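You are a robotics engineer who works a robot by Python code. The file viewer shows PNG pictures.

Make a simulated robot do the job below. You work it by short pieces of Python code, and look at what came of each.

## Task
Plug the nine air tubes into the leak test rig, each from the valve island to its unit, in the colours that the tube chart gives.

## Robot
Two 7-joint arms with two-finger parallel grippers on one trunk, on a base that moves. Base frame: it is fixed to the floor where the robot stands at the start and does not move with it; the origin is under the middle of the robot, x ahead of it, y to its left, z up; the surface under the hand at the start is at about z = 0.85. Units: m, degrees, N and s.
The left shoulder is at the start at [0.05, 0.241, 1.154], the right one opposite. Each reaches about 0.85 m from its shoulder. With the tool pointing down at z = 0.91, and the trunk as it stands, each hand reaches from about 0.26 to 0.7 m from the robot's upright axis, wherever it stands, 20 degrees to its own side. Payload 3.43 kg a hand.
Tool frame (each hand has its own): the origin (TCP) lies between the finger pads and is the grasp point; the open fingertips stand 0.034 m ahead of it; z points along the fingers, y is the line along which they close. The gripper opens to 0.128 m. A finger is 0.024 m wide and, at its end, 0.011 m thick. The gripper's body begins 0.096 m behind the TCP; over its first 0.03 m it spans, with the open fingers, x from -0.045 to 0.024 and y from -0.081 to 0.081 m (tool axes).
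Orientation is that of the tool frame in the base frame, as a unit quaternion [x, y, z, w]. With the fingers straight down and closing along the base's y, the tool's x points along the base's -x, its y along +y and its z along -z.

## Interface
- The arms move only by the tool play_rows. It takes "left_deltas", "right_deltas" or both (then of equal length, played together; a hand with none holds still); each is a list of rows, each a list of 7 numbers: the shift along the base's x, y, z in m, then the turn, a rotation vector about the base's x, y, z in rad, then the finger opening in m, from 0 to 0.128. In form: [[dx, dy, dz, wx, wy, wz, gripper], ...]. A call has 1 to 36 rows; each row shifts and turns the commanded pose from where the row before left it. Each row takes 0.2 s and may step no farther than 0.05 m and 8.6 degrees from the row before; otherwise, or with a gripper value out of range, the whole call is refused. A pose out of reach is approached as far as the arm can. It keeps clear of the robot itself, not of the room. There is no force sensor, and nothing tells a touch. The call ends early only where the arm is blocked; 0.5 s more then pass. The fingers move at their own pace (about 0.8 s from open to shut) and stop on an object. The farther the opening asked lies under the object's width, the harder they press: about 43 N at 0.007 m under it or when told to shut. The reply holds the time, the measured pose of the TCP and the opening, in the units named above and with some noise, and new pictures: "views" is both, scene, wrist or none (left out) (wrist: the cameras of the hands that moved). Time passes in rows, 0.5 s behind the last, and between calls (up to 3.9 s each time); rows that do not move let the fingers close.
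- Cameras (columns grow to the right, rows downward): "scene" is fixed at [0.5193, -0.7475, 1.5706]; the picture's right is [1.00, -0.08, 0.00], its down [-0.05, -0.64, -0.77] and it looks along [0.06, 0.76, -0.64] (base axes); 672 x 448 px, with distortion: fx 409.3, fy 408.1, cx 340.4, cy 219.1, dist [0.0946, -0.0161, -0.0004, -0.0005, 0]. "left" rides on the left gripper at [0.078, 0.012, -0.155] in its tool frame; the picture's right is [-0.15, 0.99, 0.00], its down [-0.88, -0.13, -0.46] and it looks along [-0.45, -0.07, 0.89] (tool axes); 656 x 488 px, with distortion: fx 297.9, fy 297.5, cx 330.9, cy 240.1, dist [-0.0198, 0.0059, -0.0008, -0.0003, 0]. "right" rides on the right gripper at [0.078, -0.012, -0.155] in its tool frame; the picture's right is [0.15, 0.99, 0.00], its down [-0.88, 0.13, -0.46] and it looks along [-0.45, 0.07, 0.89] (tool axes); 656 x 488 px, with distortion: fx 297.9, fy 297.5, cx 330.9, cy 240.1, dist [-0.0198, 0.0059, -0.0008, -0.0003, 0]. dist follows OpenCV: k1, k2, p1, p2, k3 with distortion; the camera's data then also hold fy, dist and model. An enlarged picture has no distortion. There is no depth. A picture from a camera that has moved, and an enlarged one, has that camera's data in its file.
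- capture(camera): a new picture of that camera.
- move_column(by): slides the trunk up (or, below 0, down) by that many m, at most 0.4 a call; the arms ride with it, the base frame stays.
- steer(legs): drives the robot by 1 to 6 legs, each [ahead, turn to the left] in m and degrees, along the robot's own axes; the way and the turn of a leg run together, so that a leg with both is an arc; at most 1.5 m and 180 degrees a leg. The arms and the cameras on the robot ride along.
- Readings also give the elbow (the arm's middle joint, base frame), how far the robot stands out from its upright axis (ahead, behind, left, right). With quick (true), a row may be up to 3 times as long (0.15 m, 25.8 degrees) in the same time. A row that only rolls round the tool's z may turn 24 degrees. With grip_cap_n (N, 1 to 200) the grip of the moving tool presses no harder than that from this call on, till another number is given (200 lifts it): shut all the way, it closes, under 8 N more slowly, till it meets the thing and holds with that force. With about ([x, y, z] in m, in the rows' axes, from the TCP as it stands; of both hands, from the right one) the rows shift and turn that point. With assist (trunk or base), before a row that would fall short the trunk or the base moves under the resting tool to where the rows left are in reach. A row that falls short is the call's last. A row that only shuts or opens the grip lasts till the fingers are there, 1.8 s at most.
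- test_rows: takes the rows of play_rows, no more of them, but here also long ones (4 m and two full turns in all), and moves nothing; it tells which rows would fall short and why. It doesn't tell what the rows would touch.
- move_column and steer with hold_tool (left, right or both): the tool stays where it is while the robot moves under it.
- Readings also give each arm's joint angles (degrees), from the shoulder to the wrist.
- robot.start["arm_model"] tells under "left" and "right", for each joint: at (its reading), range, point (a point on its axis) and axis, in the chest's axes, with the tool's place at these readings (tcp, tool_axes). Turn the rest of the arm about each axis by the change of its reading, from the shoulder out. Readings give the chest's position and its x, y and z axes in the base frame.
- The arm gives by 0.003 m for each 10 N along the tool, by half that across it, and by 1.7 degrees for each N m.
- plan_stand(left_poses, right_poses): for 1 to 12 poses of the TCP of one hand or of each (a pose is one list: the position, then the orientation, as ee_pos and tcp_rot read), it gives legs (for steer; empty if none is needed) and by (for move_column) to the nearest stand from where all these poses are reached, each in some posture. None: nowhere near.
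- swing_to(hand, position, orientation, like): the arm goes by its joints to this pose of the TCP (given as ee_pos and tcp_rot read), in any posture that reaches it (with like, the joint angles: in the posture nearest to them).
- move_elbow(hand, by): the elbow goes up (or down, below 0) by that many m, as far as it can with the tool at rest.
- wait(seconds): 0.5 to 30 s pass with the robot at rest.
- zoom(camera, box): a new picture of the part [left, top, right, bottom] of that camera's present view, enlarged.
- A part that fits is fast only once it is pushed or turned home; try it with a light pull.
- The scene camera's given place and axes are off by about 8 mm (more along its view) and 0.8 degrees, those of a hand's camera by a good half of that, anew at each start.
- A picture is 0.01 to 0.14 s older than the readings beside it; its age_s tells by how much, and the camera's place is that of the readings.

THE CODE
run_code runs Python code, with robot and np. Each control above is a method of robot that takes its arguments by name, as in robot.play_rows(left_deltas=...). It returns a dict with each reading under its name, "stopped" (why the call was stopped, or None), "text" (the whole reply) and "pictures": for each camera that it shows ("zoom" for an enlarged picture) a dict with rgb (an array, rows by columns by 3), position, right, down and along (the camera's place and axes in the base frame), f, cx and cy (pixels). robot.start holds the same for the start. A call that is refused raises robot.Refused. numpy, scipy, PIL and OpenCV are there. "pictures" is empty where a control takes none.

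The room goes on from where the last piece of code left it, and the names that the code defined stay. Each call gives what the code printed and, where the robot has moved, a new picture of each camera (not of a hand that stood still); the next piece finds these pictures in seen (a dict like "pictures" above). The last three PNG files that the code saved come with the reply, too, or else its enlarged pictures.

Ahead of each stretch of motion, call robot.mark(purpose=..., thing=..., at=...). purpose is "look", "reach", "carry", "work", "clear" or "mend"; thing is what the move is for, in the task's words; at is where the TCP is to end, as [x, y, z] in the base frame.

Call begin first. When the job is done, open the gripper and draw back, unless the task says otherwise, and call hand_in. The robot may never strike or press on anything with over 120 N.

Request:
begin()

```text
The code runs in /workdir/runs/start0.
time: 0.0
left_ee_pos: [0.3395, 0.2798, 1.2134]
left_tcp_rot: [0.0, 1.0, 0.0, 0.001]
left_gripper_width: 0.1278
left_joint angles: [-12.2, 133.1, 45.9, 102.0, 138.4, -102.7, 40.4]
left_elbow: [0.1119, 0.4576, 1.3704]
right_ee_pos: [0.304, 0.001, 1.2273]
right_tcp_rot: [0.0, 1.0, 0.0, 0.0]
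right_gripper_width: 0.1278
right_joint angles: [122.6, 8.1, -67.1, 87.5, -55.4, 114.9, -86.1]
right_elbow: [0.3053, -0.2682, 1.3255]
trunk travel left (down, up): [-0.325, 0.076]
robot x, y, heading: [-0.002, -0.003, 0.1]
stands out: [0.388, 0.28, 0.532, 0.331]
chest position: [-0.0003, -0.0001, 1.1544]
chest axes: [[1.0, 0.0, 0.0], [0.0, 1.0, 0.0], [0.0, 0.0, 1.0]]
at 0 s; pictures: scene, right, left
```

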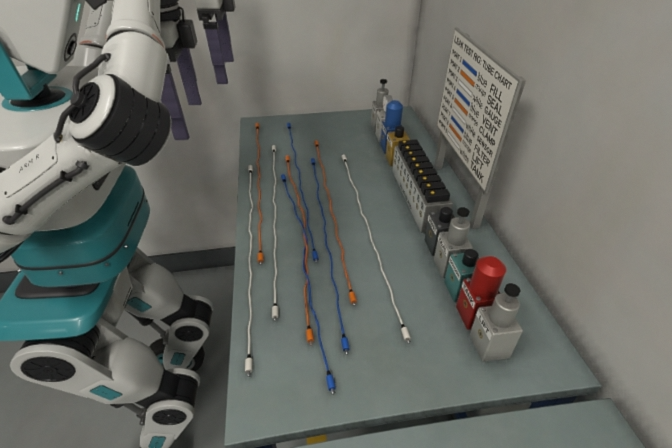

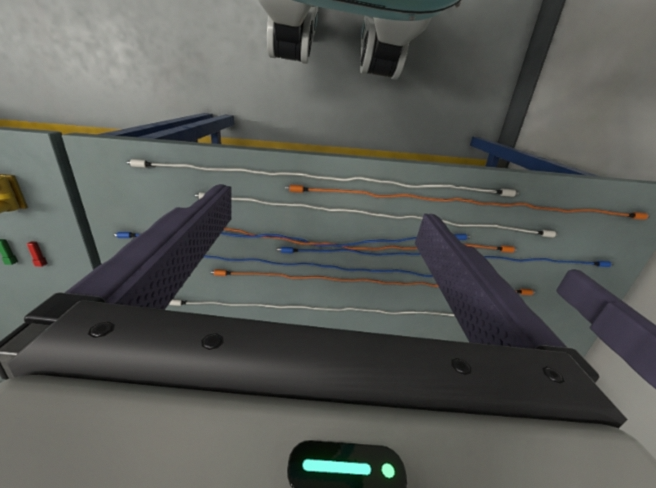

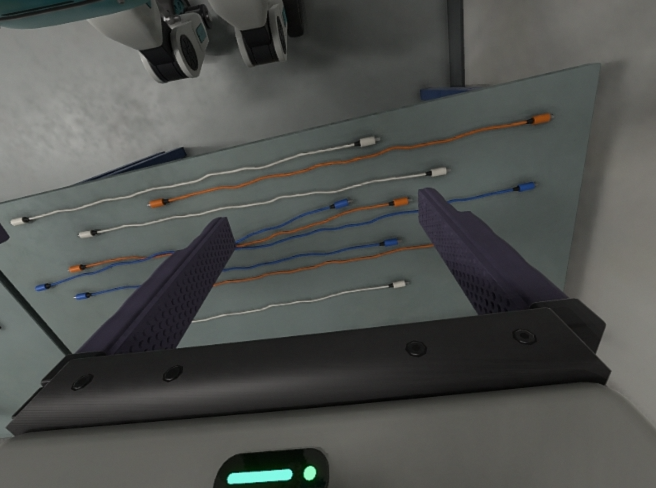

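```python
from PIL import Image
import cv2, json
print({k:(v if k not in('pictures',) else list(v)) for k,v in robot.start.items()})
def save(p,name):
    Image.fromarray(p['rgb']).save(name)
z=robot.zoom(camera='scene',box=[420,20,540,200]); save(z['pictures']['zoom'],'a.png'); print(z['text'])
z=robot.zoom(camera='scene',box=[355,70,465,240]); save(z['pictures']['zoom'],'b.png')
z=robot.zoom(camera='scene',box=[410,195,540,370]); save(z['pictures']['zoom'],'c.png')
```

```text
{'stopped': None, 'text': 'time: 0.0\nleft_ee_pos: [0.3395, 0.2798, 1.2134]\nleft_tcp_rot: [0.0, 1.0, 0.0, 0.001]\nleft_gripper_width: 0.1278\nleft_joint angles: [-12.2, 133.1, 45.9, 102.0, 138.4, -102.7, 40.4]\nleft_elbow: [0.1119, 0.4576, 1.3704]\nright_ee_pos: [0.304, 0.001, 1.2273]\nright_tcp_rot: [0.0, 1.0, 0.0, 0.0]\nright_gripper_width: 0.1278\nright_joint angles: [122.6, 8.1, -67.1, 87.5, -55.4, 114.9, -86.1]\nright_elbow: [0.3053, -0.2682, 1.3255]\ntrunk travel left (down, up): [-0.325, 0.076]\nrobot x, y, heading: [-0.002, -0.003, 0.1]\nstands out: [0.388, 0.28, 0.532, 0.331]\nchest position: [-0.0003, -0.0001, 1.1544]\nchest axes: [[1.0, 0.0, 0.0], [0.0, 1.0, 0.0], [0.0, 0.0, 1.0]]', 'time': 0.0, 'left_ee_pos': [0.3395, 0.2798, 1.2134], 'left_tcp_rot': [0.0, 1.0, 0.0, 0.001], 'left_gripper_width': 0.1278, 'left_joint angles': [-12.2, 133.1, 45.9, 102.0, 138.4, -102.7, 40.4], 'left_elbow': [0.1119, 0.4576, 1.3704], 'right_ee_pos': [0.304, 0.001, 1.2273], 'right_tcp_rot': [0.0, 1.0, 0.0, 0.0], 'right_gripper_width': 0.1278, 'right_joint angles': [122.6, 8.1, -67.1, 87.5, -55.4, 114.9, -86.1], 'right_elbow': [0.3053, -0.2682, 1.3255], 'trunk travel left (down, up)': [-0.325, 0.076], 'robot x, y, heading': [-0.002, -0.003, 0.1], 'stands out': [0.388, 0.28, 0.532, 0.331], 'chest position':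 [-0.0003, -0.0001, 1.1544], 'chest axes': [[1.0, 0.0, 0.0], [0.0, 1.0, 0.0], [0.0, 0.0, 1.0]], 'pictures': ['scene', 'right', 'left'], 'arm_model': {'left': {'at': [-12.16, 133.06, 45.9, 102.04, 138.35, -102.65, 40.37], 'range': [[-66.0, 170.0], [-23.0, 147.0], [-147.0, 147.0], [2.0, 144.0], [-164.0, 164.0], [-115.0, 115.0], [-172.0, 172.0]], 'point': [[0.05, 0.1767, 0.0], [0.05, 0.2411, 0.0], [0.0634, 0.3091, 0.0621], [0.1104, 0.4578, 0.2142], [0.1879, 0.4094, 0.2498], [0.3395, 0.2805, 0.2945], [0.3395, 0.2805, 0.2395]], 'axis': [[0.0, -1.0, 0.0], [0.9776, 0.0, -0.2106], [-0.1438, -0.7307, -0.6674], [0.5949, 0.4751, -0.6483], [-0.7434, 0.6319, -0.2191], [-0.6477, -0.7619, -0.0001], [-0.0001, 0.0, 1.0]], 'slides': [False, False, False, False, False, False, False], 'tcp': [0.3396, 0.2805, 0.0585], 'tool_axes': [[-1.0, -0.0001, -0.0001], [-0.0001, 1.0, 0.0], [0.0001, 0.0, -1.0]]}, 'right': {'at': [122.64, 8.15, -67.11, 87.46, -55.38, 114.9, -86.1], 'range': [[-66.0, 170.0], [-23.0, 147.0], [-147.0, 147.0], [2.0, 144.0], [-164.0, 164.0], [-115.0, 115.0], [-172.0, 172.0]], 'point': [[0.05, -0.1768, 0.0], [0.05, -0.2412, 0.0], [0.1275, -0.2543, 0.0497], [0.3064, -0.2669, 0.1735], [0.3171, -0.1836, 0.2242], [0.3043, 0.001, 0.3101], [0.3044, 0.001, 0.2551]], 'axis': [[0.0, -1.0, 0.0], [0.5393, 0.0, -0.8421], [0.8336, -0.1417, 0.5339], [-0.5433, -0.385, 0.7461], [-0.0627, 0.9048, 0.4212], [-0.9976, -0.0689, -0.0005], [0.0005, 0.0002, -1.0]], 'slides': [False, False, False, False, False, False, False], 'tcp': [0.3045, 0.001, 0.0741], 'tool_axes': [[-1.0, -0.0009, -0.0005], [-0.0009, 1.0, 0.0002], [0.0005, 0.0002, -1.0]]}}}
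2.54 times; it has an f, cx and cy of its own
at 0 s; pictures: a.png, b.png, c.png
```

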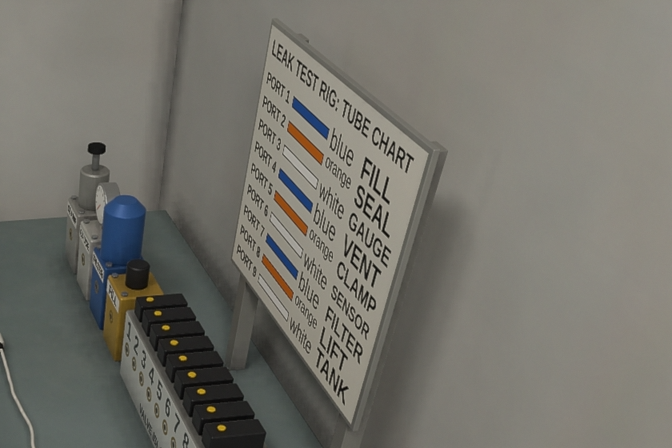

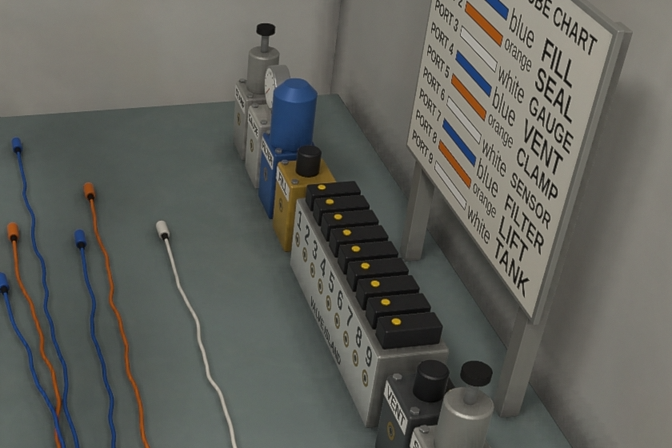

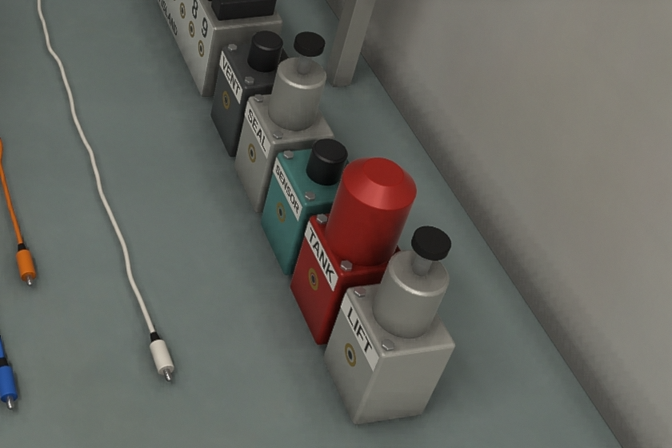

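```python
z=robot.zoom(camera='scene',box=[355,75,425,165]); save(z['pictures']['zoom'],'a.png'); print(z['text'])
z=robot.zoom(camera='scene',box=[375,140,455,235]); save(z['pictures']['zoom'],'b.png')
z=robot.zoom(camera='scene',box=[290,310,420,400]); save(z['pictures']['zoom'],'c.png')
print({k:v for k,v in z['pictures']['zoom'].items() if k!='rgb'})
print({k:v for k,v in robot.start['pictures']['scene'].items() if k!='rgb'})
print({k:v for k,v in robot.start['pictures']['left'].items() if k!='rgb'})
print({k:v for k,v in robot.start['pictures']['right'].items() if k!='rgb'})
```

```text
5.04 times; it has an f, cx and cy of its own
{'position': array([ 0.5193, -0.7475,  1.5706]), 'right': array([ 0.9964, -0.0842,  0.    ]), 'down': array([-0.0541, -0.6402, -0.7663]), 'along': array([ 0.0645,  0.7636, -0.6425]), 'f': 2084.2, 'cx': 262.2, 'cy': -460.7, 'age_s': 0.046}
{'position': array([ 0.5193, -0.7475,  1.5706]), 'right': array([ 0.9964, -0.0842,  0.    ]), 'down': array([-0.0541, -0.6402, -0.7663]), 'along': array([ 0.0645,  0.7636, -0.6425]), 'f': 409.3, 'cx': 340.4, 'cy': 219.1, 'fy': 408.1, 'dist': array([ 0.0946, -0.0161, -0.0004, -0.0005,  0.    ]), 'model': 'radial', 'age_s': 0.046}
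{'position': array([0.261 , 0.2917, 1.3669]), 'right': array([1.465e-01, 9.892e-01, 5.000e-04]), 'down': array([ 0.8803, -0.1305,  0.456 ]), 'along': array([ 0.4512, -0.0664, -0.89  ]), 'f': 297.9, 'cx': 330.9, 'cy': 240.1, 'fy': 297.5, 'dist': array([-0.0198,  0.0059, -0.0008, -0.0003,  0.    ]), 'model': 'radial', 'age_s': 0.022}
{'position': array([ 0.2282, -0.0115,  1.3836]), 'right': array([-0.1467,  0.9892,  0.001 ]), 'down': array([0.8804, 0.1301, 0.4561]), 'along': array([ 0.4511,  0.0677, -0.8899]), 'f': 297.9, 'cx': 330.9, 'cy': 240.1, 'fy': 297.5, 'dist': array([-0.0198,  0.0059, -0.0008, -0.0003,  0.    ]), 'model': 'radial', 'age_s': 0.022}
at 0 s; pictures: a.png, b.png, c.png
```

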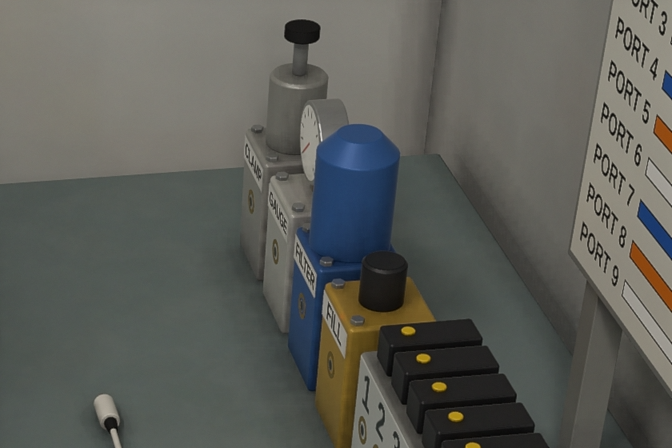

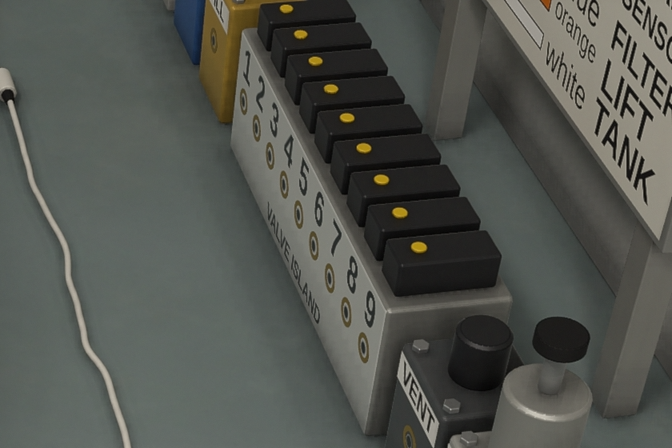

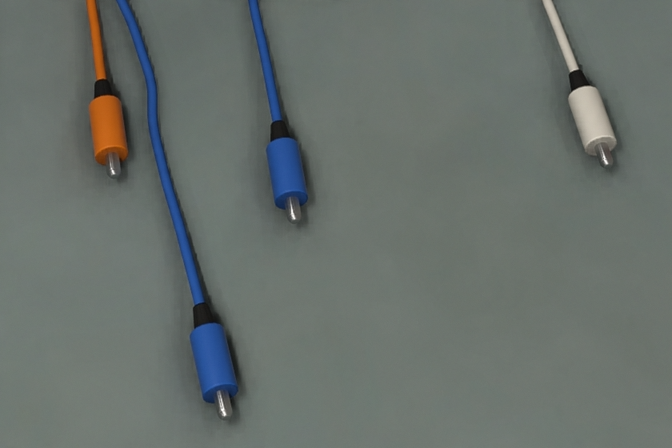

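```python
from scipy.spatial.transform import Rotation as Rot
def camR(p): return np.array([p['right'],p['down'],p['along']],float)
def K(p): return np.array([[p['f'],0,p['cx']],[0,p.get('fy',p['f']),p['cy']],[0,0,1.]])
def D(p): return np.array(p.get('dist',np.zeros(5)),float)
def ray(p,uv):
    n=cv2.undistortPoints(np.array(uv,float).reshape(-1,1,2),K(p),D(p)).reshape(-1,2)
    d=np.c_[n,np.ones(len(n))]@camR(p)
    d/=np.linalg.norm(d,axis=1)[:,None]
    return d if np.ndim(uv)>1 else d[0]
def onplane(p,uv,z=0.85,ax=2):
    d=ray(p,uv); o=np.array(p['position'])
    t=(z-o[ax])/d[...,ax]
    return o+d*np.asarray(t)[...,None]
def proj(p,X):
    X=np.array(X,float); c=(X.reshape(-1,3)-p['position'])@camR(p).T
    uv,_=cv2.projectPoints(c,np.zeros(3),np.zeros(3),K(p),D(p))
    uv=uv.reshape(-1,2)
    return uv if X.ndim>1 else uv[0]
def tri(obs):
    A=np.zeros((3,3));b=np.zeros(3)
    for p,uv in obs:
        d=ray(p,uv);M=np.eye(3)-np.outer(d,d);A+=M;b+=M@p['position']
    X=np.linalg.solve(A,b)
    return X,[np.round(proj(p,X)-uv,1) for p,uv in obs]
np.set_printoptions(precision=4,suppress=True,linewidth=160)
S0=robot.start['pictures']['scene'];L0=robot.start['pictures']['left'];R0=robot.start['pictures']['right']
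def Z(cam,box,name=None):
    z=robot.zoom(camera=cam,box=[int(round(b)) for b in box])['pictures']['zoom']
    if name: save(z,name)
    return z
za=Z('scene',[225,110,375,210],'a.png')
zb=Z('scene',[215,235,455,400],'b.png')
zc=Z('scene',[240,150,380,300],'c.png')
```

```text
at 0 s; pictures: a.png, b.png, c.png
```

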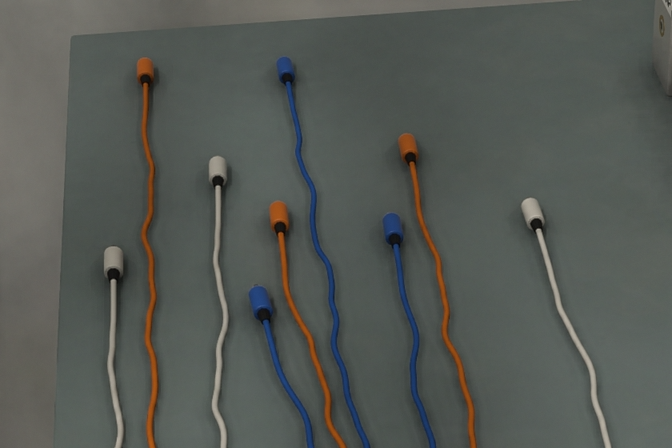

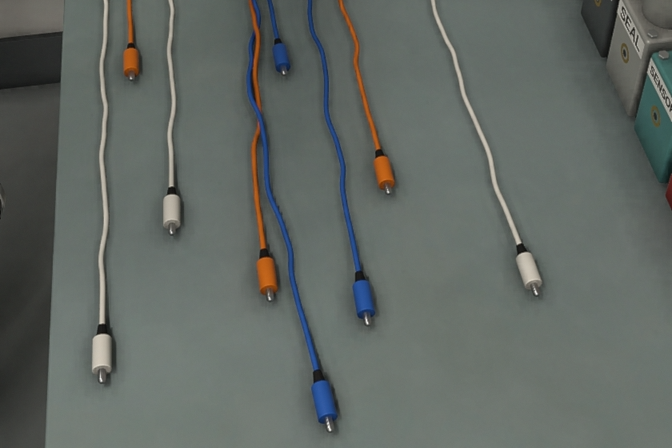

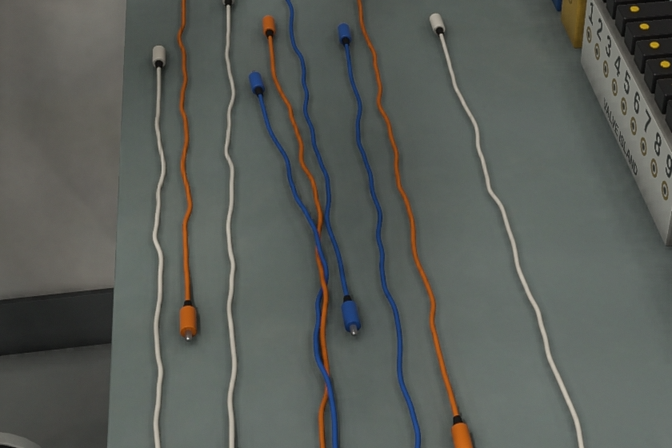

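```python
zd=Z('left',[310,90,570,300],'a.png')
ze=Z('right',[100,140,340,320],'b.png')
zf=Z('right',[220,160,480,320],'c.png')
```

```text
at 0 s; pictures: a.png, b.png, c.png
```

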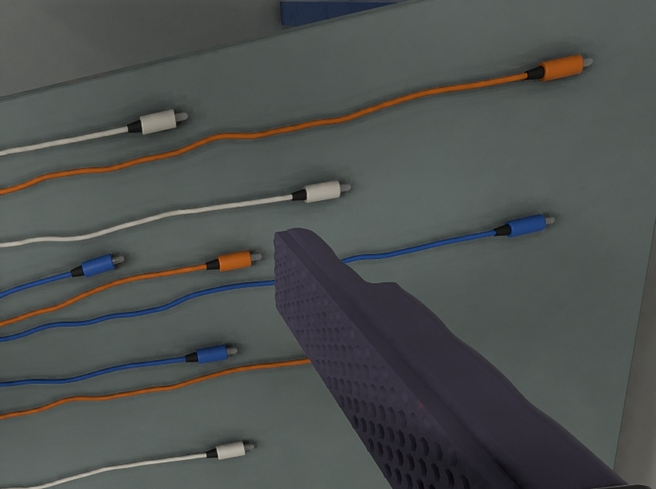

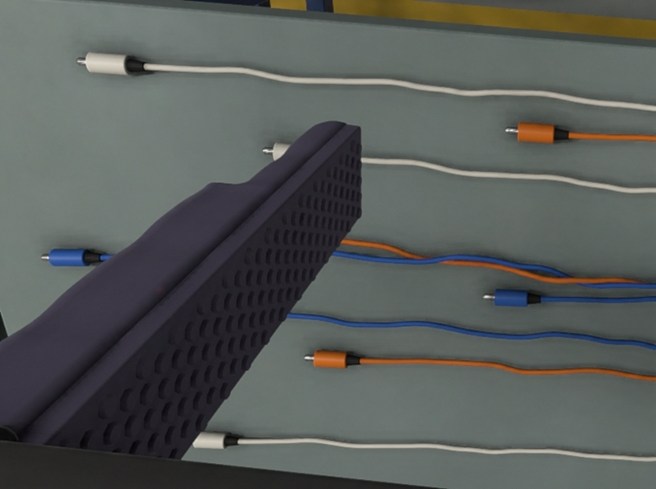

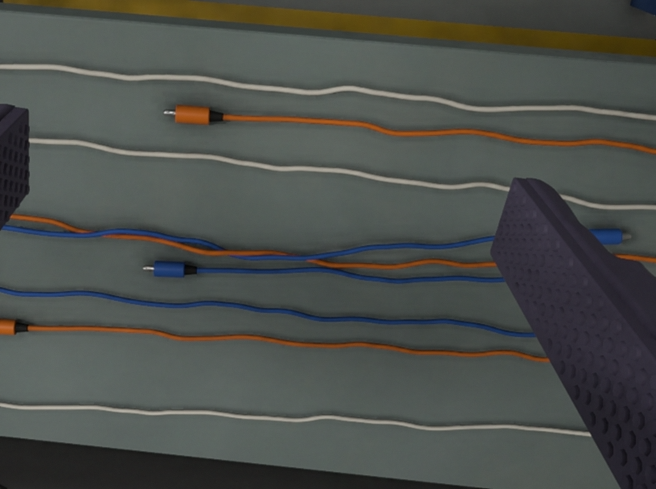

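```python
A_s=dict(W1=(113,259),O1=(145,68),W2=(217,167),B1=(260,300),O2=(279,214),B2=(286,67),B3=(392,226),O3=(407,145),W3=(532,211))
B_s=dict(W1=(102,351),O1=(131,59),W2=(172,209),O2=(266,272),B1=(324,399),B2=(281,55),B3=(363,296),O3=(385,171),W3=(529,268))
A_l=dict(W1=(158,122),O1=(563,67),W2=(323,191),B1=(98,265),O2=(235,261),B2=(527,225),B3=(212,353),W3=(231,450))
B_r=dict(W1=(106,64),O1=(536,133),B1=(69,258),B2=(511,298),O3=(330,359))
for k in A_s:
    a=onplane(za,A_s[k],0.857); b=onplane(zb,B_s[k],0.857)
    print(k,a,b,round(np.linalg.norm(a-b),3))
for k in A_l: print(k,'L',onplane(zd,A_l[k],0.857),tri([(za,A_s[k]),(zd,A_l[k])]))
for k in B_r: print(k,'R',onplane(ze,B_r[k],0.857),tri([(zb,B_s[k]),(ze,B_r[k])]))
zi=Z('scene',[375,140,455,235],'a.png'); zr=Z('scene',[410,195,540,370]); zl=Z('scene',[355,75,425,165])
print('island base',onplane(zi,[(231,150),(365,434)]))
print('right units base',onplane(zr,[(208,95),(234,153),(259,212),(291,274),(319,343),(357,421),(422,414)]))
print('left units base',onplane(zl,[(260,280),(283,330),(312,388)]))
print('table',onplane(S0,[(240,117),(225,444),(603,386),(403,107)]))
```

```text
W1 [0.3281 0.3768 0.857 ] [ 0.383  -0.3102  0.857 ] 0.689
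O1 [0.3306 0.6669 0.857 ] [ 0.3847 -0.0243  0.857 ] 0.693
W2 [0.3964 0.4996 0.857 ] [ 0.427  -0.1922  0.857 ] 0.692
B1 [0.433  0.3163 0.857 ] [ 0.5344 -0.3585  0.857 ] 0.682
O2 [0.4444 0.4276 0.857 ] [ 0.4983 -0.2556  0.857 ] 0.685
B2 [0.447  0.6589 0.857 ] [ 0.5177 -0.0305  0.857 ] 0.693
B3 [0.5264 0.4041 0.857 ] [ 0.5678 -0.2818  0.857 ] 0.687
O3 [0.5419 0.5209 0.857 ] [ 0.5961 -0.1689  0.857 ] 0.692
W3 [0.6296 0.4161 0.857 ] [ 0.6926 -0.2685  0.857 ] 0.688
W1 L [0.3477 0.34   0.857 ] (array([0.3391, 0.3362, 0.8843]), [array([ 5.7, -2.1]), array([-2.4, -5.7])])
O1 L [0.3524 0.6205 0.857 ] (array([0.3429, 0.5946, 0.8949]), [array([ 3.1, -1.7]), array([-1.7, -4. ])])
W2 L [0.4154 0.4578 0.857 ] (array([0.4037, 0.4466, 0.8885]), [array([ 2.6, -1.5]), array([-1.3, -2.8])])
B1 L [0.4488 0.2833 0.857 ] (array([0.4378, 0.2831, 0.8805]), [array([ 3. , -1.6]), array([-1.3, -2.8])])
O2 L [0.4613 0.3903 0.857 ] (array([0.4488, 0.3844, 0.8843]), [array([ 2.1, -1.3]), array([-1. , -2.1])])
B2 L [0.4649 0.613  0.857 ] (array([0.4507, 0.591 , 0.8916]), [array([ 0.3, -0.2]), array([-0.3, -0.3])])
B3 L [0.5404 0.3679 0.857 ] (array([0.5264, 0.3641, 0.882 ]), [array([ 0.3, -0.2]), array([-0.2, -0.3])])
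W3 L [0.6423 0.3795 0.857 ] (array([0.6252, 0.3756, 0.8812]), [array([-0.9,  0.8]), array([0.4, 0.9])])
W1 R [ 0.3946 -0.3314  0.857 ] (array([ 0.3876, -0.3208,  0.8752]), [array([ 1.8, -0.9]), array([-1.1, -2. ])])
O1 R [ 0.3999 -0.0493  0.857 ] (array([ 0.3905, -0.0481,  0.8815]), [array([ 1.5, -0.9]), array([-0.8, -2.1])])
B1 R [ 0.5443 -0.3792  0.857 ] (array([ 0.5341, -0.3675,  0.8737]), [array([ 0.1, -0.1]), array([-0.1, -0.1])])
B2 R [ 0.5305 -0.0559  0.857 ] (array([ 0.5176, -0.0538,  0.88  ]), [array([-0.3,  0.2]), array([0. , 0.4])])
O3 R [ 0.6058 -0.1918  0.857 ] (array([ 0.5932, -0.185 ,  0.876 ]), [array([-1. ,  0.8]), array([0.3, 1.3])])
island base [[0.7755 0.3276 0.85  ]
 [0.7984 0.0379 0.85  ]]
right units base [[ 0.8048  0.0385  0.85  ]
 [ 0.8098 -0.0459  0.85  ]
 [ 0.8129 -0.122   0.85  ]
 [ 0.8208 -0.1936  0.85  ]
 [ 0.8224 -0.2637  0.85  ]
 [ 0.8289 -0.3341  0.85  ]
 [ 0.8801 -0.3326  0.85  ]]
left units base [[0.7589 0.5956 0.85  ]
 [0.7641 0.5216 0.85  ]
 [0.7713 0.4423 0.85  ]]
table [[ 0.2589  0.7514  0.85  ]
 [ 0.3573 -0.4429  0.85  ]
 [ 1.0204 -0.395   0.85  ]
 [ 0.9017  0.7887  0.85  ]]
at 0 s; pictures: a.png
```

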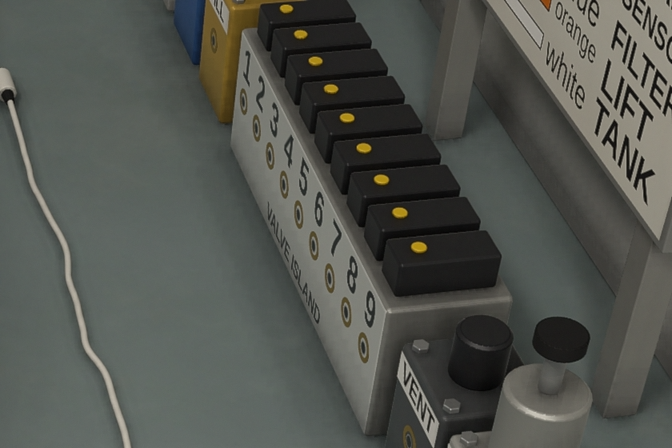

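```python
for i in range(4):
    r=robot.capture(camera='left'); p=r['pictures']['left']
    print(list(r.keys()) if i==0 else '', p['position'],p['right'],p['along'],r.get('left_ee_pos'),r.get('time'))
for i in range(3):
    r=robot.capture(camera='right'); p=r['pictures']['right']
    print(p['position'],p['right'],p['along'])
print(r['text'])
print('wheel fronts',onplane(R0,[(288,60),(383,77)],0.06),onplane(L0,[(178,80),(264,65)],0.06))
print('table edge R',onplane(R0,[(65,135),(300,153),(640,183)],0.86),'L',onplane(L0,[(10,201),(300,127),(599,64)],0.86))
z1=Z('scene',[0,150,260,448],'a.png')
z2=Z('right',[230,0,490,120],'b.png')
z3=Z('left',[0,0,320,140],'c.png')
```

```text
['stopped', 'text', 'taken', 'pictures'] [0.261  0.2917 1.3669] [0.1465 0.9892 0.0005] [ 0.4512 -0.0664 -0.89  ] None None
 [0.261  0.2917 1.3669] [0.1465 0.9892 0.0005] [ 0.4512 -0.0664 -0.89  ] None None
 [0.261  0.2917 1.3669] [0.1465 0.9892 0.0005] [ 0.4512 -0.0664 -0.89  ] None None
 [0.261  0.2917 1.3669] [0.1465 0.9892 0.0005] [ 0.4512 -0.0664 -0.89  ] None None
[ 0.2282 -0.0115  1.3836] [-0.1467  0.9892  0.001 ] [ 0.4511  0.0677 -0.8899]
[ 0.2282 -0.0115  1.3836] [-0.1467  0.9892  0.001 ] [ 0.4511  0.0677 -0.8899]
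[ 0.2282 -0.0115  1.3836] [-0.1467  0.9892  0.001 ] [ 0.4511  0.0677 -0.8899]
taken
wheel fronts [[ 0.1563 -0.1868  0.06  ]
 [ 0.159   0.1858  0.06  ]] [[ 0.1441 -0.2912  0.06  ]
 [ 0.1452  0.0523  0.06  ]]
table edge R [[ 0.3621 -0.4451  0.86  ]
 [ 0.3347 -0.0489  0.86  ]
 [ 0.2955  0.5699  0.86  ]] L [[ 0.3541 -0.3107  0.86  ]
 [ 0.309   0.2348  0.86  ]
 [ 0.2858  0.6909  0.86  ]]
at 0 s; pictures: a.png, b.png, c.png
```

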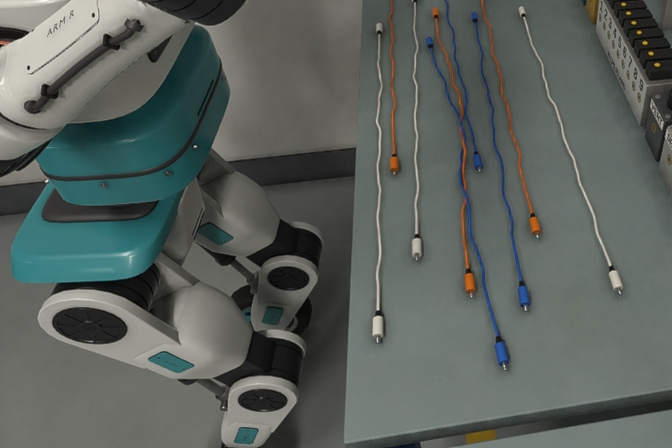

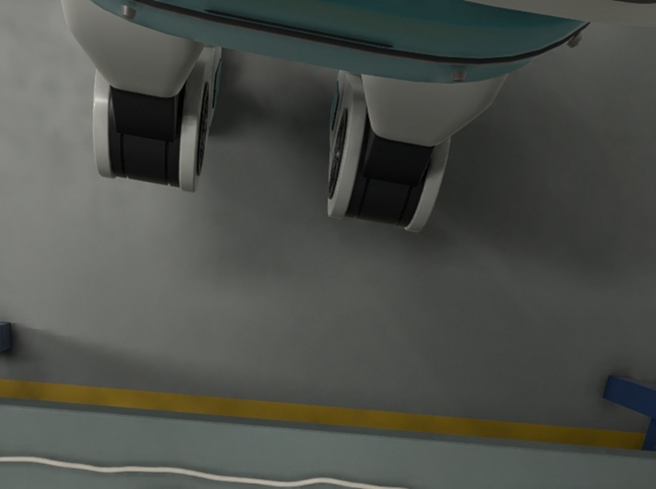

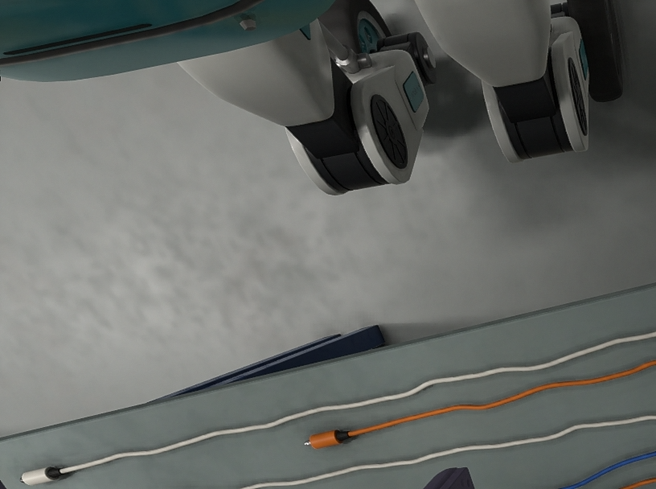

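```python
def toolRT(r,h): return Rot.from_quat(r[h+'_tcp_rot']).as_matrix(), np.array(r[h+'_ee_pos'])
def draw(p,pts,name,col=(0,255,0),rad=3):
    im=p['rgb'].copy()
    for u in np.atleast_2d(proj(p,pts)): cv2.circle(im,(int(round(u[0]*16)),int(round(u[1]*16))),rad*16,col,1,cv2.LINE_AA,4)
    if name: Image.fromarray(im).save(name)
    return im
ims={}
FZ={}
for h in ('left','right'):
    R,t=toolRT(robot.start,h); P=robot.start['pictures'][h]
    print(h,'cam in tool',R.T@(P['position']-t),camR(P)@R)
    row=[]
    for s in (-1,1):
        pts=np.array([[x,s*0.064,z] for x in(-0.012,0.012) for z in (0.034,0.0)]+[[0.012,s*0.075,0.034]])@R.T+t
        c=proj(P,pts).mean(0)
        z=Z(h,[c[0]-55,c[1]-41,c[0]+55,c[1]+41]); FZ[h,s]=z
        im=draw(z,pts,None); im=np.clip(im.astype(float)*1.6,0,255).astype(np.uint8)
        row.append(im); print(proj(z,pts))
    Image.fromarray(np.hstack(row)).save(h+'.png')
```

```text
left cam in tool [ 0.0782  0.0119 -0.1537] [[-0.1465  0.9892 -0.0002]
 [-0.8812 -0.1305 -0.4542]
 [-0.4494 -0.0664  0.8909]]
[[420.3566 296.7611]
 [335.19   451.822 ]
 [362.2177 113.8196]
 [261.4426 246.345 ]
 [269.5522 126.8515]]
[[267.2251 314.844 ]
 [364.4925 452.4002]
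 [266.3249 116.1936]
 [369.8543 225.9676]
 [367.9101 101.9072]]
right cam in tool [ 0.0758 -0.0125 -0.1563] [[ 0.1467  0.9892 -0.001 ]
 [-0.8804  0.1301 -0.4561]
 [-0.4511  0.0677  0.8899]]
[[390.1928 319.94  ]
 [295.6943 451.9634]
 [391.5313 120.8475]
 [291.0555 224.921 ]
 [290.5014 106.5384]]
[[236.0312 295.8517]
 [321.1209 445.0686]
 [293.9764 112.9278]
 [394.5207 239.4972]
 [385.8447 125.9394]]
at 0 s; pictures: left.png, right.png
```

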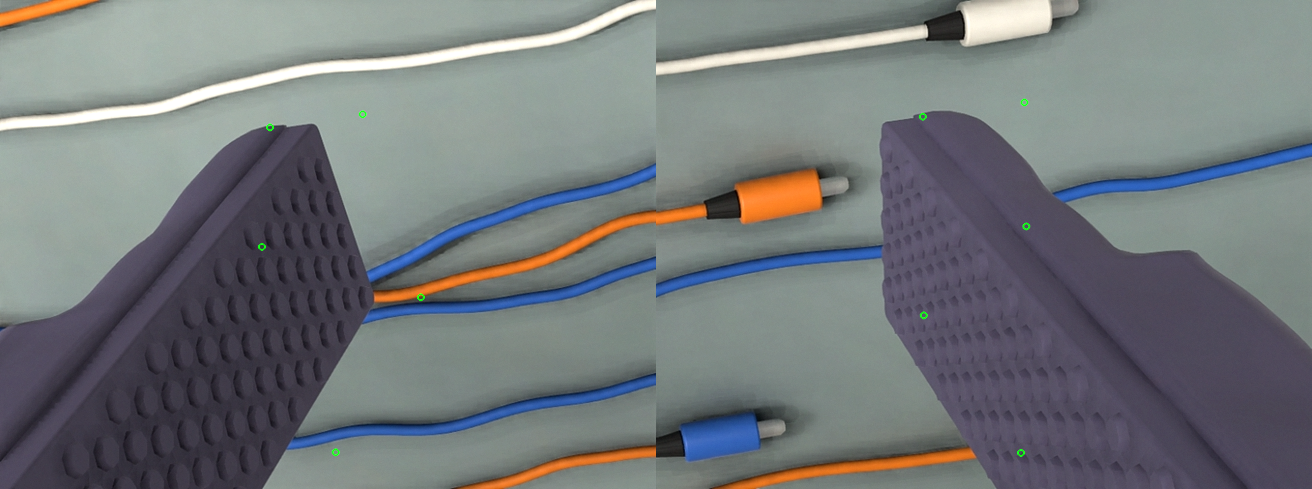

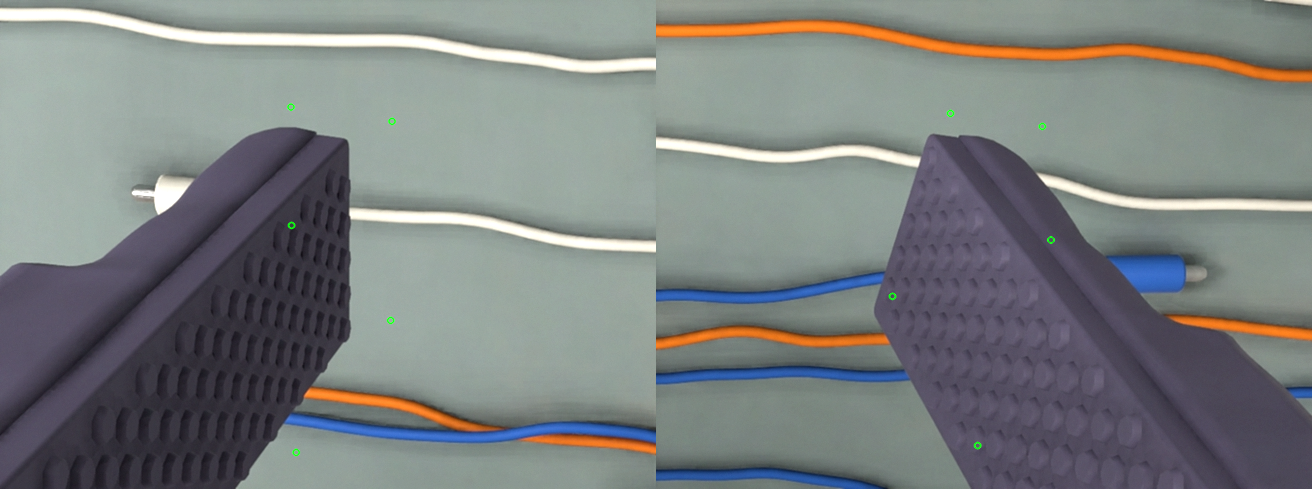

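```python
from scipy.optimize import least_squares
from scipy import ndimage as ndi
def norm(p,uv):
    return cv2.undistortPoints(np.array(uv,float).reshape(-1,1,2),K(p),D(p)).reshape(2)
def cmask(rgb,c):
    a=ndi.gaussian_filter(rgb.astype(float),(1,1,0)); r,g,b=a[...,0],a[...,1],a[...,2]
    if c=='O': return (r>g*1.35)&(r>b*2.0)&(r>60)
    if c=='B': return (b>r*1.8)&(b>g*1.3)&(b>40)
    if c=='W': return (r>=g*0.975)&(r>=b*0.99)&(r<b*1.35)&(r>85)
def blob(z,c,uv,rad):
    m=cmask(z['rgb'],c); k=cv2.getStructuringElement(cv2.MORPH_ELLIPSE,(2*rad+1,2*rad+1))
    m=cv2.morphologyEx(m.astype(np.uint8),cv2.MORPH_OPEN,k)
    lab,n=ndi.label(m)
    if n==0: return None,None
    cs=np.array(ndi.center_of_mass(m,lab,range(1,n+1)))[:,::-1]
    i=np.argmin(np.linalg.norm(cs-uv,axis=1))
    return cs[i],lab==i+1
px={'scene':{},'left':{},'right':{}}
for k in A_s:
    px['scene'][k+'a']=proj(S0,onplane(za,A_s[k])); px['scene'][k+'b']=proj(S0,onplane(zb,B_s[k]))
for k in A_l: px['left'][k+'a']=proj(L0,onplane(zd,A_l[k]))
px['left'].update(W1b=(18,221),O1b=(156,203),W2b=(86,233),O2b=(75,268),B1b=(42,287),B3b=(81,296))
for k in B_r: px['right'][k+'b']=proj(R0,onplane(ze,B_r[k]))
px['right'].update(W1a=(508,192),O1a=(638,215),W2a=(548,233),O2a=(507,249),B2a=(604,263),O3a=(527,292))
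OB0=[];tiles=[]
for cam in px:
    for k,uv in px[cam].items():
        W,H=(672,448) if cam=='scene' else (656,488)
        x0=min(max(uv[0]-55,0),W-110);y0=min(max(uv[1]-37,0),H-74)
        z=Z(cam,[x0,y0,x0+110,y0+74]); P=robot.start['pictures'][cam]
        u=proj(z,P['position']+ray(P,uv))
        c,m=blob(z,k[0],u,9)
        OB0.append((cam,k,norm(z,c)))
        im=z['rgb'].copy(); cn,_=cv2.findContours(m.astype(np.uint8),cv2.RETR_EXTERNAL,cv2.CHAIN_APPROX_NONE); cv2.drawContours(im,cn,-1,(0,255,0),1)
        im=cv2.getRectSubPix(im,(140,140),(float(c[0]),float(c[1]))); cv2.putText(im,cam[0]+k,(2,12),0,0.45,(255,255,0)); tiles.append(im)
def sheet(tiles,n,name):
    tiles=tiles+[np.zeros_like(tiles[0])]*((-len(tiles))%n)
    Image.fromarray(np.vstack([np.hstack(tiles[i:i+n]) for i in range(0,len(tiles),n)])).save(name)
sheet(tiles,9,'a.png')
```

```text
Traceback (most recent call last):
  File "code8", line 34, in <module>
    OB0.append((cam,k,norm(z,c)))
                      ~~~~^^^^^
  File "code8", line 5, in norm
    return cv2.undistortPoints(np.array(uv,float).reshape(-1,1,2),K(p),D(p)).reshape(2)
                               ~~~~~~~~~~~~~~~~~~~~~~~~~~^^^^^^^^
ValueError: cannot reshape array of size 1 into shape (1,2)
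at 0 s; pictures: 059_zoom.png, 060_zoom.png, 061_zoom.png
```

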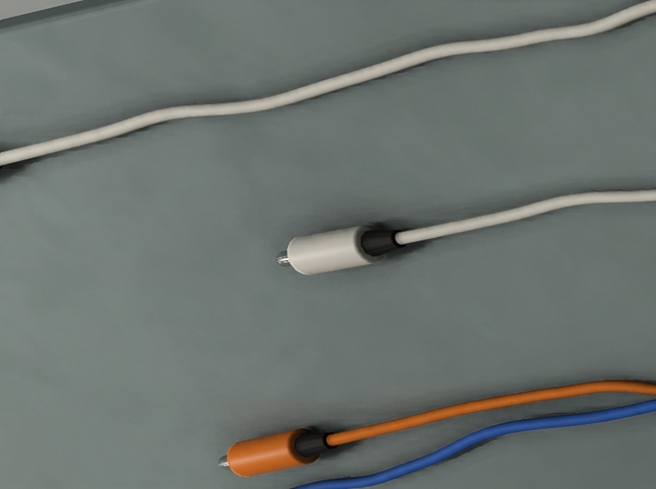

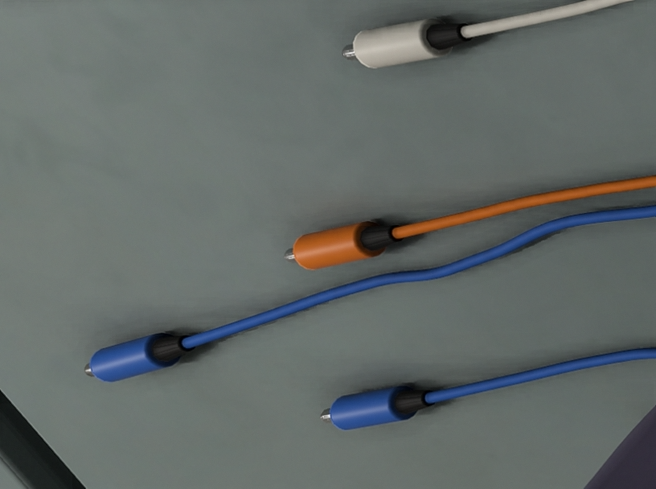

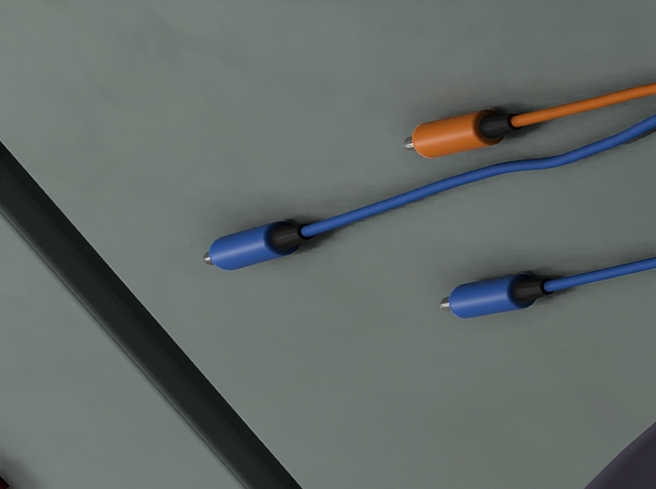

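```python
def cmask(rgb,c):
    a=ndi.gaussian_filter(rgb.astype(float),(0.8,0.8,0)); r,g,b=a[...,0],a[...,1],a[...,2]
    if c=='O': return (r>g*1.3)&(r>b*1.7)&(r>45)
    if c=='B': return (b>r*1.4)&(b>g*1.2)&(b>30)
    if c=='W': return (r>=g*0.98)&(r>=b*0.99)&(r<b*1.35)&(r>60)
def blob(z,c,uv,rad):
    m0=cmask(z['rgb'],c).astype(np.uint8); k=cv2.getStructuringElement(cv2.MORPH_ELLIPSE,(2*rad+1,2*rad+1))
    m=cv2.morphologyEx(m0,cv2.MORPH_OPEN,k)
    lab,n=ndi.label(m)
    if n==0: return None,None
    cs=np.array(ndi.center_of_mass(m,lab,range(1,n+1)))[:,::-1]
    i=np.argmin(np.linalg.norm(cs-uv,axis=1))
    m=(lab==i+1).astype(np.uint8)
    pts=cv2.findNonZero(m); hull=cv2.convexHull(pts); m=np.zeros_like(m); cv2.fillConvexPoly(m,hull,1)
    return np.array(ndi.center_of_mass(m))[::-1],m>0
def sheet(tiles,n,name):
    tiles=tiles+[np.zeros_like(tiles[0])]*((-len(tiles))%n)
    Image.fromarray(np.vstack([np.hstack(tiles[i:i+n]) for i in range(0,len(tiles),n)])).save(name)
OB0=[];tiles=[];ZP={}
for cam in px:
    for k,uv in px[cam].items():
        W,H=(672,448) if cam=='scene' else (656,488)
        x0=min(max(uv[0]-55,0),W-110);y0=min(max(uv[1]-37,0),H-74)
        z=Z(cam,[x0,y0,x0+110,y0+74]); P=robot.start['pictures'][cam]
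        u=proj(z,P['position']+ray(P,uv))
        c,m=blob(z,k[0],u,8)
        if c is None: print('miss',cam,k); continue
        OB0.append((cam,k,norm(z,c))); ZP[cam,k]=(z,c)
        im=z['rgb'].copy(); cn,_=cv2.findContours(m.astype(np.uint8),cv2.RETR_EXTERNAL,cv2.CHAIN_APPROX_NONE); cv2.drawContours(im,cn,-1,(0,255,0),1)
        im=cv2.getRectSubPix(im,(160,160),(float(c[0]),float(c[1]))); cv2.putText(im,cam[0]+k,(2,12),0,0.45,(255,255,0)); tiles.append(im)
sheet(tiles,8,'a.png')
```

```text
at 0 s; pictures: a.png
```

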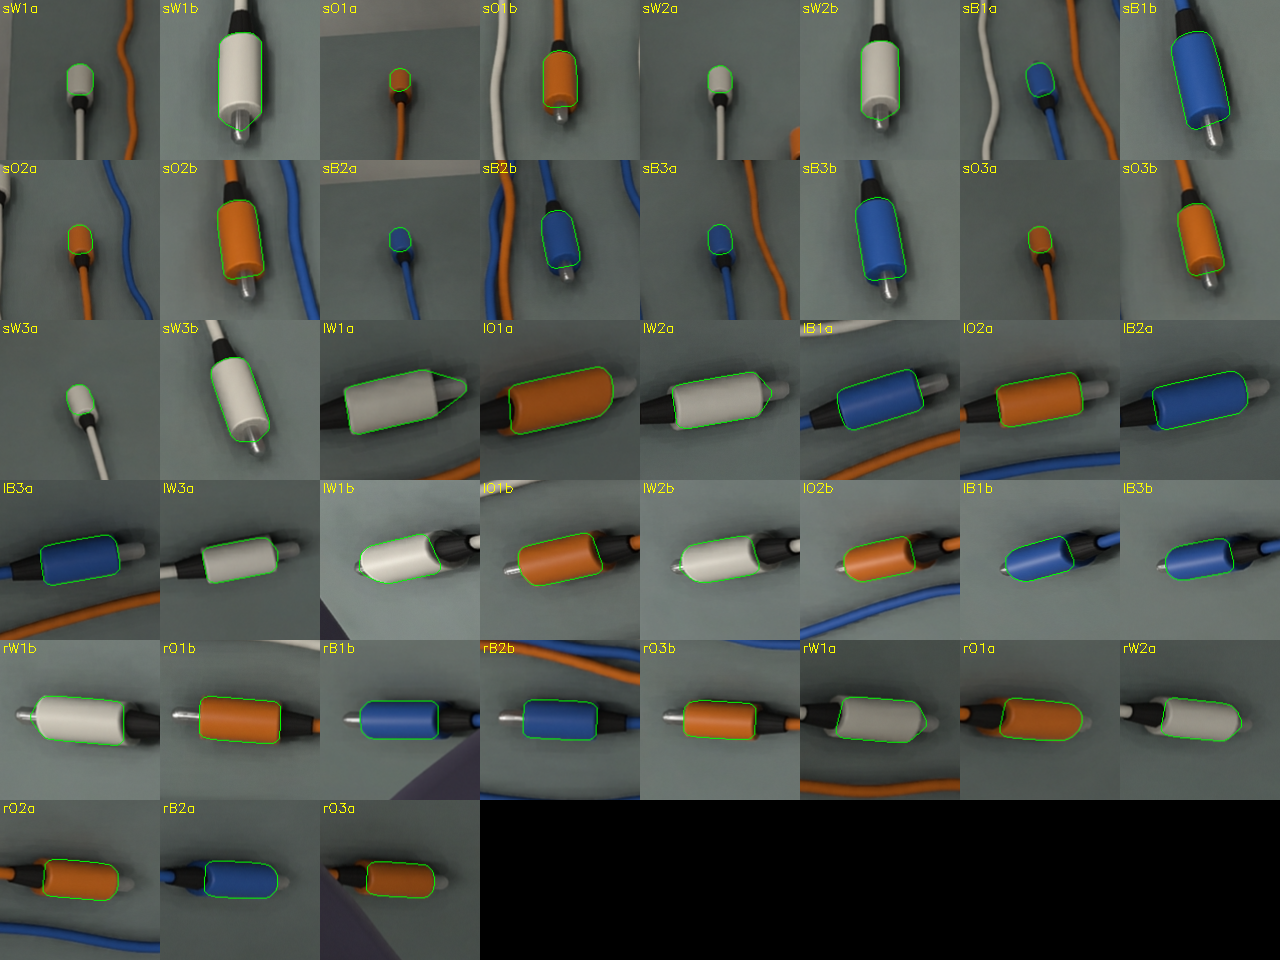

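```python
def orth(M):
    u,s,vt=np.linalg.svd(M); return u@vt
MNT0={'left':(orth(np.array([[-0.1465,0.9892,0],[-0.8808,-0.1304,-0.4552],[-0.4503,-0.0667,0.8904]])),np.array([0.078,0.012,-0.155])),
      'right':(orth(np.array([[0.1465,0.9892,0],[-0.8808,0.1304,-0.4552],[-0.4503,0.0667,0.8904]])),np.array([0.078,-0.012,-0.155])),
      'scene':(orth(camR(S0)),np.array(S0['position']))}
FING=[('left',(0.012,-0.0639,0.034),norm(FZ['left',-1],(315,124))),('left',(-0.012,-0.0639,0.034),norm(FZ['left',-1],(373,299))),
('left',(0.012,0.0639,0.034),norm(FZ['left',1],(226,123))),('left',(-0.012,0.0639,0.034),norm(FZ['left',1],(229,314))),
('right',(0.012,-0.0639,0.034),norm(FZ['right',-1],(348,139))),('right',(-0.012,-0.0639,0.034),norm(FZ['right',-1],(349,335))),
('right',(0.012,0.0639,0.034),norm(FZ['right',1],(275,134))),('right',(-0.012,0.0639,0.034),norm(FZ['right',1],(219,312)))]
def mnt(c,v): return Rot.from_rotvec(v[:3]).as_matrix()@MNT0[c][0], MNT0[c][1]+v[3:6]
def pn(M,X):
    c=M[0]@(X-M[1]); return c[:2]/c[2]
names=sorted(px['scene']); T0={'left':toolRT(robot.start,'left'),'right':toolRT(robot.start,'right'),'scene':(np.eye(3),np.zeros(3))}
def res(x):
    M={c:mnt(c,x[6*i:6*i+6]) for i,c in enumerate(('scene','left','right'))}
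    r=[x[0:3]/np.radians(0.6),x[3:6]/0.007,x[6:9]/np.radians(0.35),x[9:12]/0.004,x[12:15]/np.radians(0.35),x[15:18]/0.004]
    zz=x[18]; P={k:np.r_[x[21+2*i:23+2*i],zz] for i,k in enumerate(names)}
    for c,k,n in OB0:
        R,t=T0[c]; r.append((pn(M[c],R.T@(P[k]-t))-n)*(400 if c=='scene' else 300)/0.6)
    for c,X,n in FING:
        X=np.array(X); X[1]+=np.sign(X[1])*x[19]; X[0]+=np.sign(X[0])*x[20]
        r.append((pn(M[c],X)-n)*300/0.4)
    r.append(x[19:21]/0.001)
    return np.concatenate(r)
x0=np.r_[np.zeros(18),0.86,0,0,np.concatenate([onplane(S0,px['scene'][k],0.86)[:2] for k in names])]
sol=least_squares(res,x0,loss='soft_l1'); x=sol.x
sd=np.sqrt(np.diag(np.linalg.inv(sol.jac.T@sol.jac)))
for i,c in enumerate(('scene','left','right')): print(c,np.degrees(x[6*i:6*i+3]),x[6*i+3:6*i+6]*1000,'+-',np.degrees(sd[6*i:6*i+3]),sd[6*i+3:6*i+6]*1000)
print('z',x[18],sd[18],x[19:21],'rms',np.sqrt(np.mean(sol.fun**2)))
PL={k:np.r_[x[21+2*i:23+2*i],x[18]] for i,k in enumerate(names)}
for k in names: print(k,PL[k])
CAL={c:x[6*i:6*i+6].copy() for i,c in enumerate(('scene','left','right'))}
print(np.round(sol.fun[-18:],1))
```

```text
scene [ 0.6771 -0.6245 -0.216 ] [ 0.8092  2.9813 -4.2304] +- [0.197  0.2189 0.2505] [4.5057 4.7747 5.5727]
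left [-0.1161  0.0735 -0.1002] [0.0033 5.2593 0.7507] +- [0.2325 0.1286 0.0912] [1.2134 0.5455 2.3253]
right [ 0.2006 -0.5521 -0.0561] [-0.2941  0.6991  1.2378] +- [0.2217 0.1204 0.0881] [1.1752 0.5168 2.3082]
z 0.856734058146612 0.0035656566090026647 [ 0.001  -0.0004] rms 0.32595594849174336
B1a [0.4487 0.2878 0.8567]
B1b [ 0.5411 -0.3704  0.8567]
B2a [0.4653 0.6179 0.8567]
B2b [ 0.5278 -0.0495  0.8567]
B3a [0.5413 0.3724 0.8567]
B3b [ 0.5749 -0.2959  0.8567]
O1a [0.3531 0.6255 0.8567]
O1b [ 0.3977 -0.0439  0.8567]
O2a [0.4609 0.3952 0.8567]
O2b [ 0.5071 -0.2702  0.8567]
O3a [0.5578 0.4848 0.8567]
O3b [ 0.6028 -0.1842  0.8567]
W1a [0.3474 0.3472 0.8567]
W1b [ 0.3925 -0.3229  0.8567]
W2a [0.4157 0.4634 0.8567]
W2b [ 0.437  -0.2078  0.8567]
W3a [0.6422 0.3836 0.8567]
W3b [ 0.6976 -0.2845  0.8567]
[-0.2 -0.3  0.2  0.4 -0.  -0.2  0.1  0.2  0.3  0.3 -0.  -0.5 -0.   0.2 -0.1 -0.2  1.  -0.4]
at 0 s; pictures: none, as the robot has not moved
```

```python
def fix(p,cam,RT=None):
    M=mnt(cam,CAL[cam]); R,t=RT if RT is not None else (np.eye(3),np.zeros(3))
    Rc=M[0]@R.T; q=dict(p); q['position']=t+R@M[1]; q['right'],q['down'],q['along']=Rc; return q
S=fix(S0,'scene'); zi_=fix(zi,'scene'); zr_=fix(zr,'scene'); zl_=fix(zl,'scene')
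bp=np.vstack([onplane(zi_,[(231,150),(365,434)]),onplane(zr_,[(234,153),(259,212),(291,274),(319,343),(357,421)]),onplane(zl_,[(260,280),(283,330),(312,388)])])
print(bp); co=np.polyfit(bp[:,1],bp[:,0],1); print(co,np.degrees(np.arctan(-co[0])),bp[:,0]-np.polyval(co,bp[:,1]))
tb=onplane(S,[(240,117),(225,444),(603,386),(403,107)]); print(tb, np.degrees(np.arctan2(tb[1,0]-tb[0,0],tb[0,1]-tb[1,1])))
YAW=np.arctan(-co[0]); N=np.array([np.cos(YAW),np.sin(YAW),0]); Lft=np.array([-N[1],N[0],0]); d0=N[0]*co[1]
def onface(p,uv,d=None):
    d=d0 if d is None else d
    r=ray(p,uv); o=p['position']; t=(d-o@N)/(r@N); return o+r*np.asarray(t)[...,None]
ip=onface(zi_,[(243,102),(256,128),(270,155),(284,184),(299,214),(314,245),(330,278),(347,312),(364,348)]); print(ip)
print(onface(zr_,[(226,100),(252,153),(282,212),(313,279),(351,354)]))
print(onface(zl_,[(251,201),(276,251),(302,305),(331,363)]))
print('tops',onface(zi_,[(243,32),(387,312)]),onface(zr_,[(381,349)]))
for key in [('right','O1b'),('left','O2a'),('right','B2b')]:
    z,c=ZP[key]; _,m=blob(z,key[1][0],c,8); (cx,cy),(w,h),a=cv2.minAreaRect(cv2.findNonZero(m.astype(np.uint8)))
    zz=fix(z,key[0],T0[key[0]]); dep=(PL[key[1]]-zz['position'])@zz['along']; print(key,w*dep/z['f'],h*dep/z['f'])
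zq=Z('scene',[440,240,540,340],'a.png')
z,c=ZP['left','O2a']; Image.fromarray(cv2.resize(cv2.getRectSubPix(z['rgb'],(200,120),(float(c[0]),float(c[1]))),None,fx=4,fy=4,interpolation=cv2.INTER_CUBIC)).save('b.png')
```

```text
[[ 0.7841  0.2952  0.85  ]
 [ 0.8048  0.0154  0.85  ]
 [ 0.8155 -0.066   0.85  ]
 [ 0.8182 -0.1401  0.85  ]
 [ 0.8256 -0.21    0.85  ]
 [ 0.8268 -0.2787  0.85  ]
 [ 0.8327 -0.3478  0.85  ]
 [ 0.7696  0.5515  0.85  ]
 [ 0.7742  0.481   0.85  ]
 [ 0.7807  0.4051  0.85  ]]
[-0.0714  0.8083] 4.0845555964354405 [-0.003  -0.0024  0.0026 -0.0001  0.0023 -0.0014 -0.0003  0.0007  0.0003  0.0014]
[[ 0.2857  0.7016  0.85  ]
 [ 0.3654 -0.4505  0.85  ]
 [ 1.0224 -0.4094  0.85  ]
 [ 0.9096  0.7342  0.85  ]] 3.9577396720252636
[[0.7875 0.2904 0.89  ]
 [0.7897 0.2596 0.8903]
 [0.792  0.228  0.8911]
 [0.7942 0.1971 0.8908]
 [0.7964 0.1655 0.891 ]
 [0.7986 0.135  0.8907]
 [0.8008 0.1037 0.8904]
 [0.8031 0.0722 0.8907]
 [0.8053 0.0415 0.8899]]
[[ 0.8106 -0.0335  0.8887]
 [ 0.8157 -0.104   0.8886]
 [ 0.8208 -0.1758  0.8902]
 [ 0.8257 -0.2442  0.8871]
 [ 0.8308 -0.3156  0.8889]]
[[0.7663 0.5875 0.893 ]
 [0.7717 0.512  0.8934]
 [0.7769 0.439  0.8925]
 [0.7822 0.3644 0.893 ]]
tops [[0.7865 0.3051 0.933 ]
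 [0.8068 0.0206 0.9318]] [[ 0.8327 -0.3418  0.9335]]
('right', 'O1b') 0.025228987902837775 0.013410215848862832
('left', 'O2a') 0.013333894588113411 0.026031952246606566
('right', 'B2b') 0.013531983209807178 0.025034168938143274
at 0 s; pictures: a.png, b.png
```

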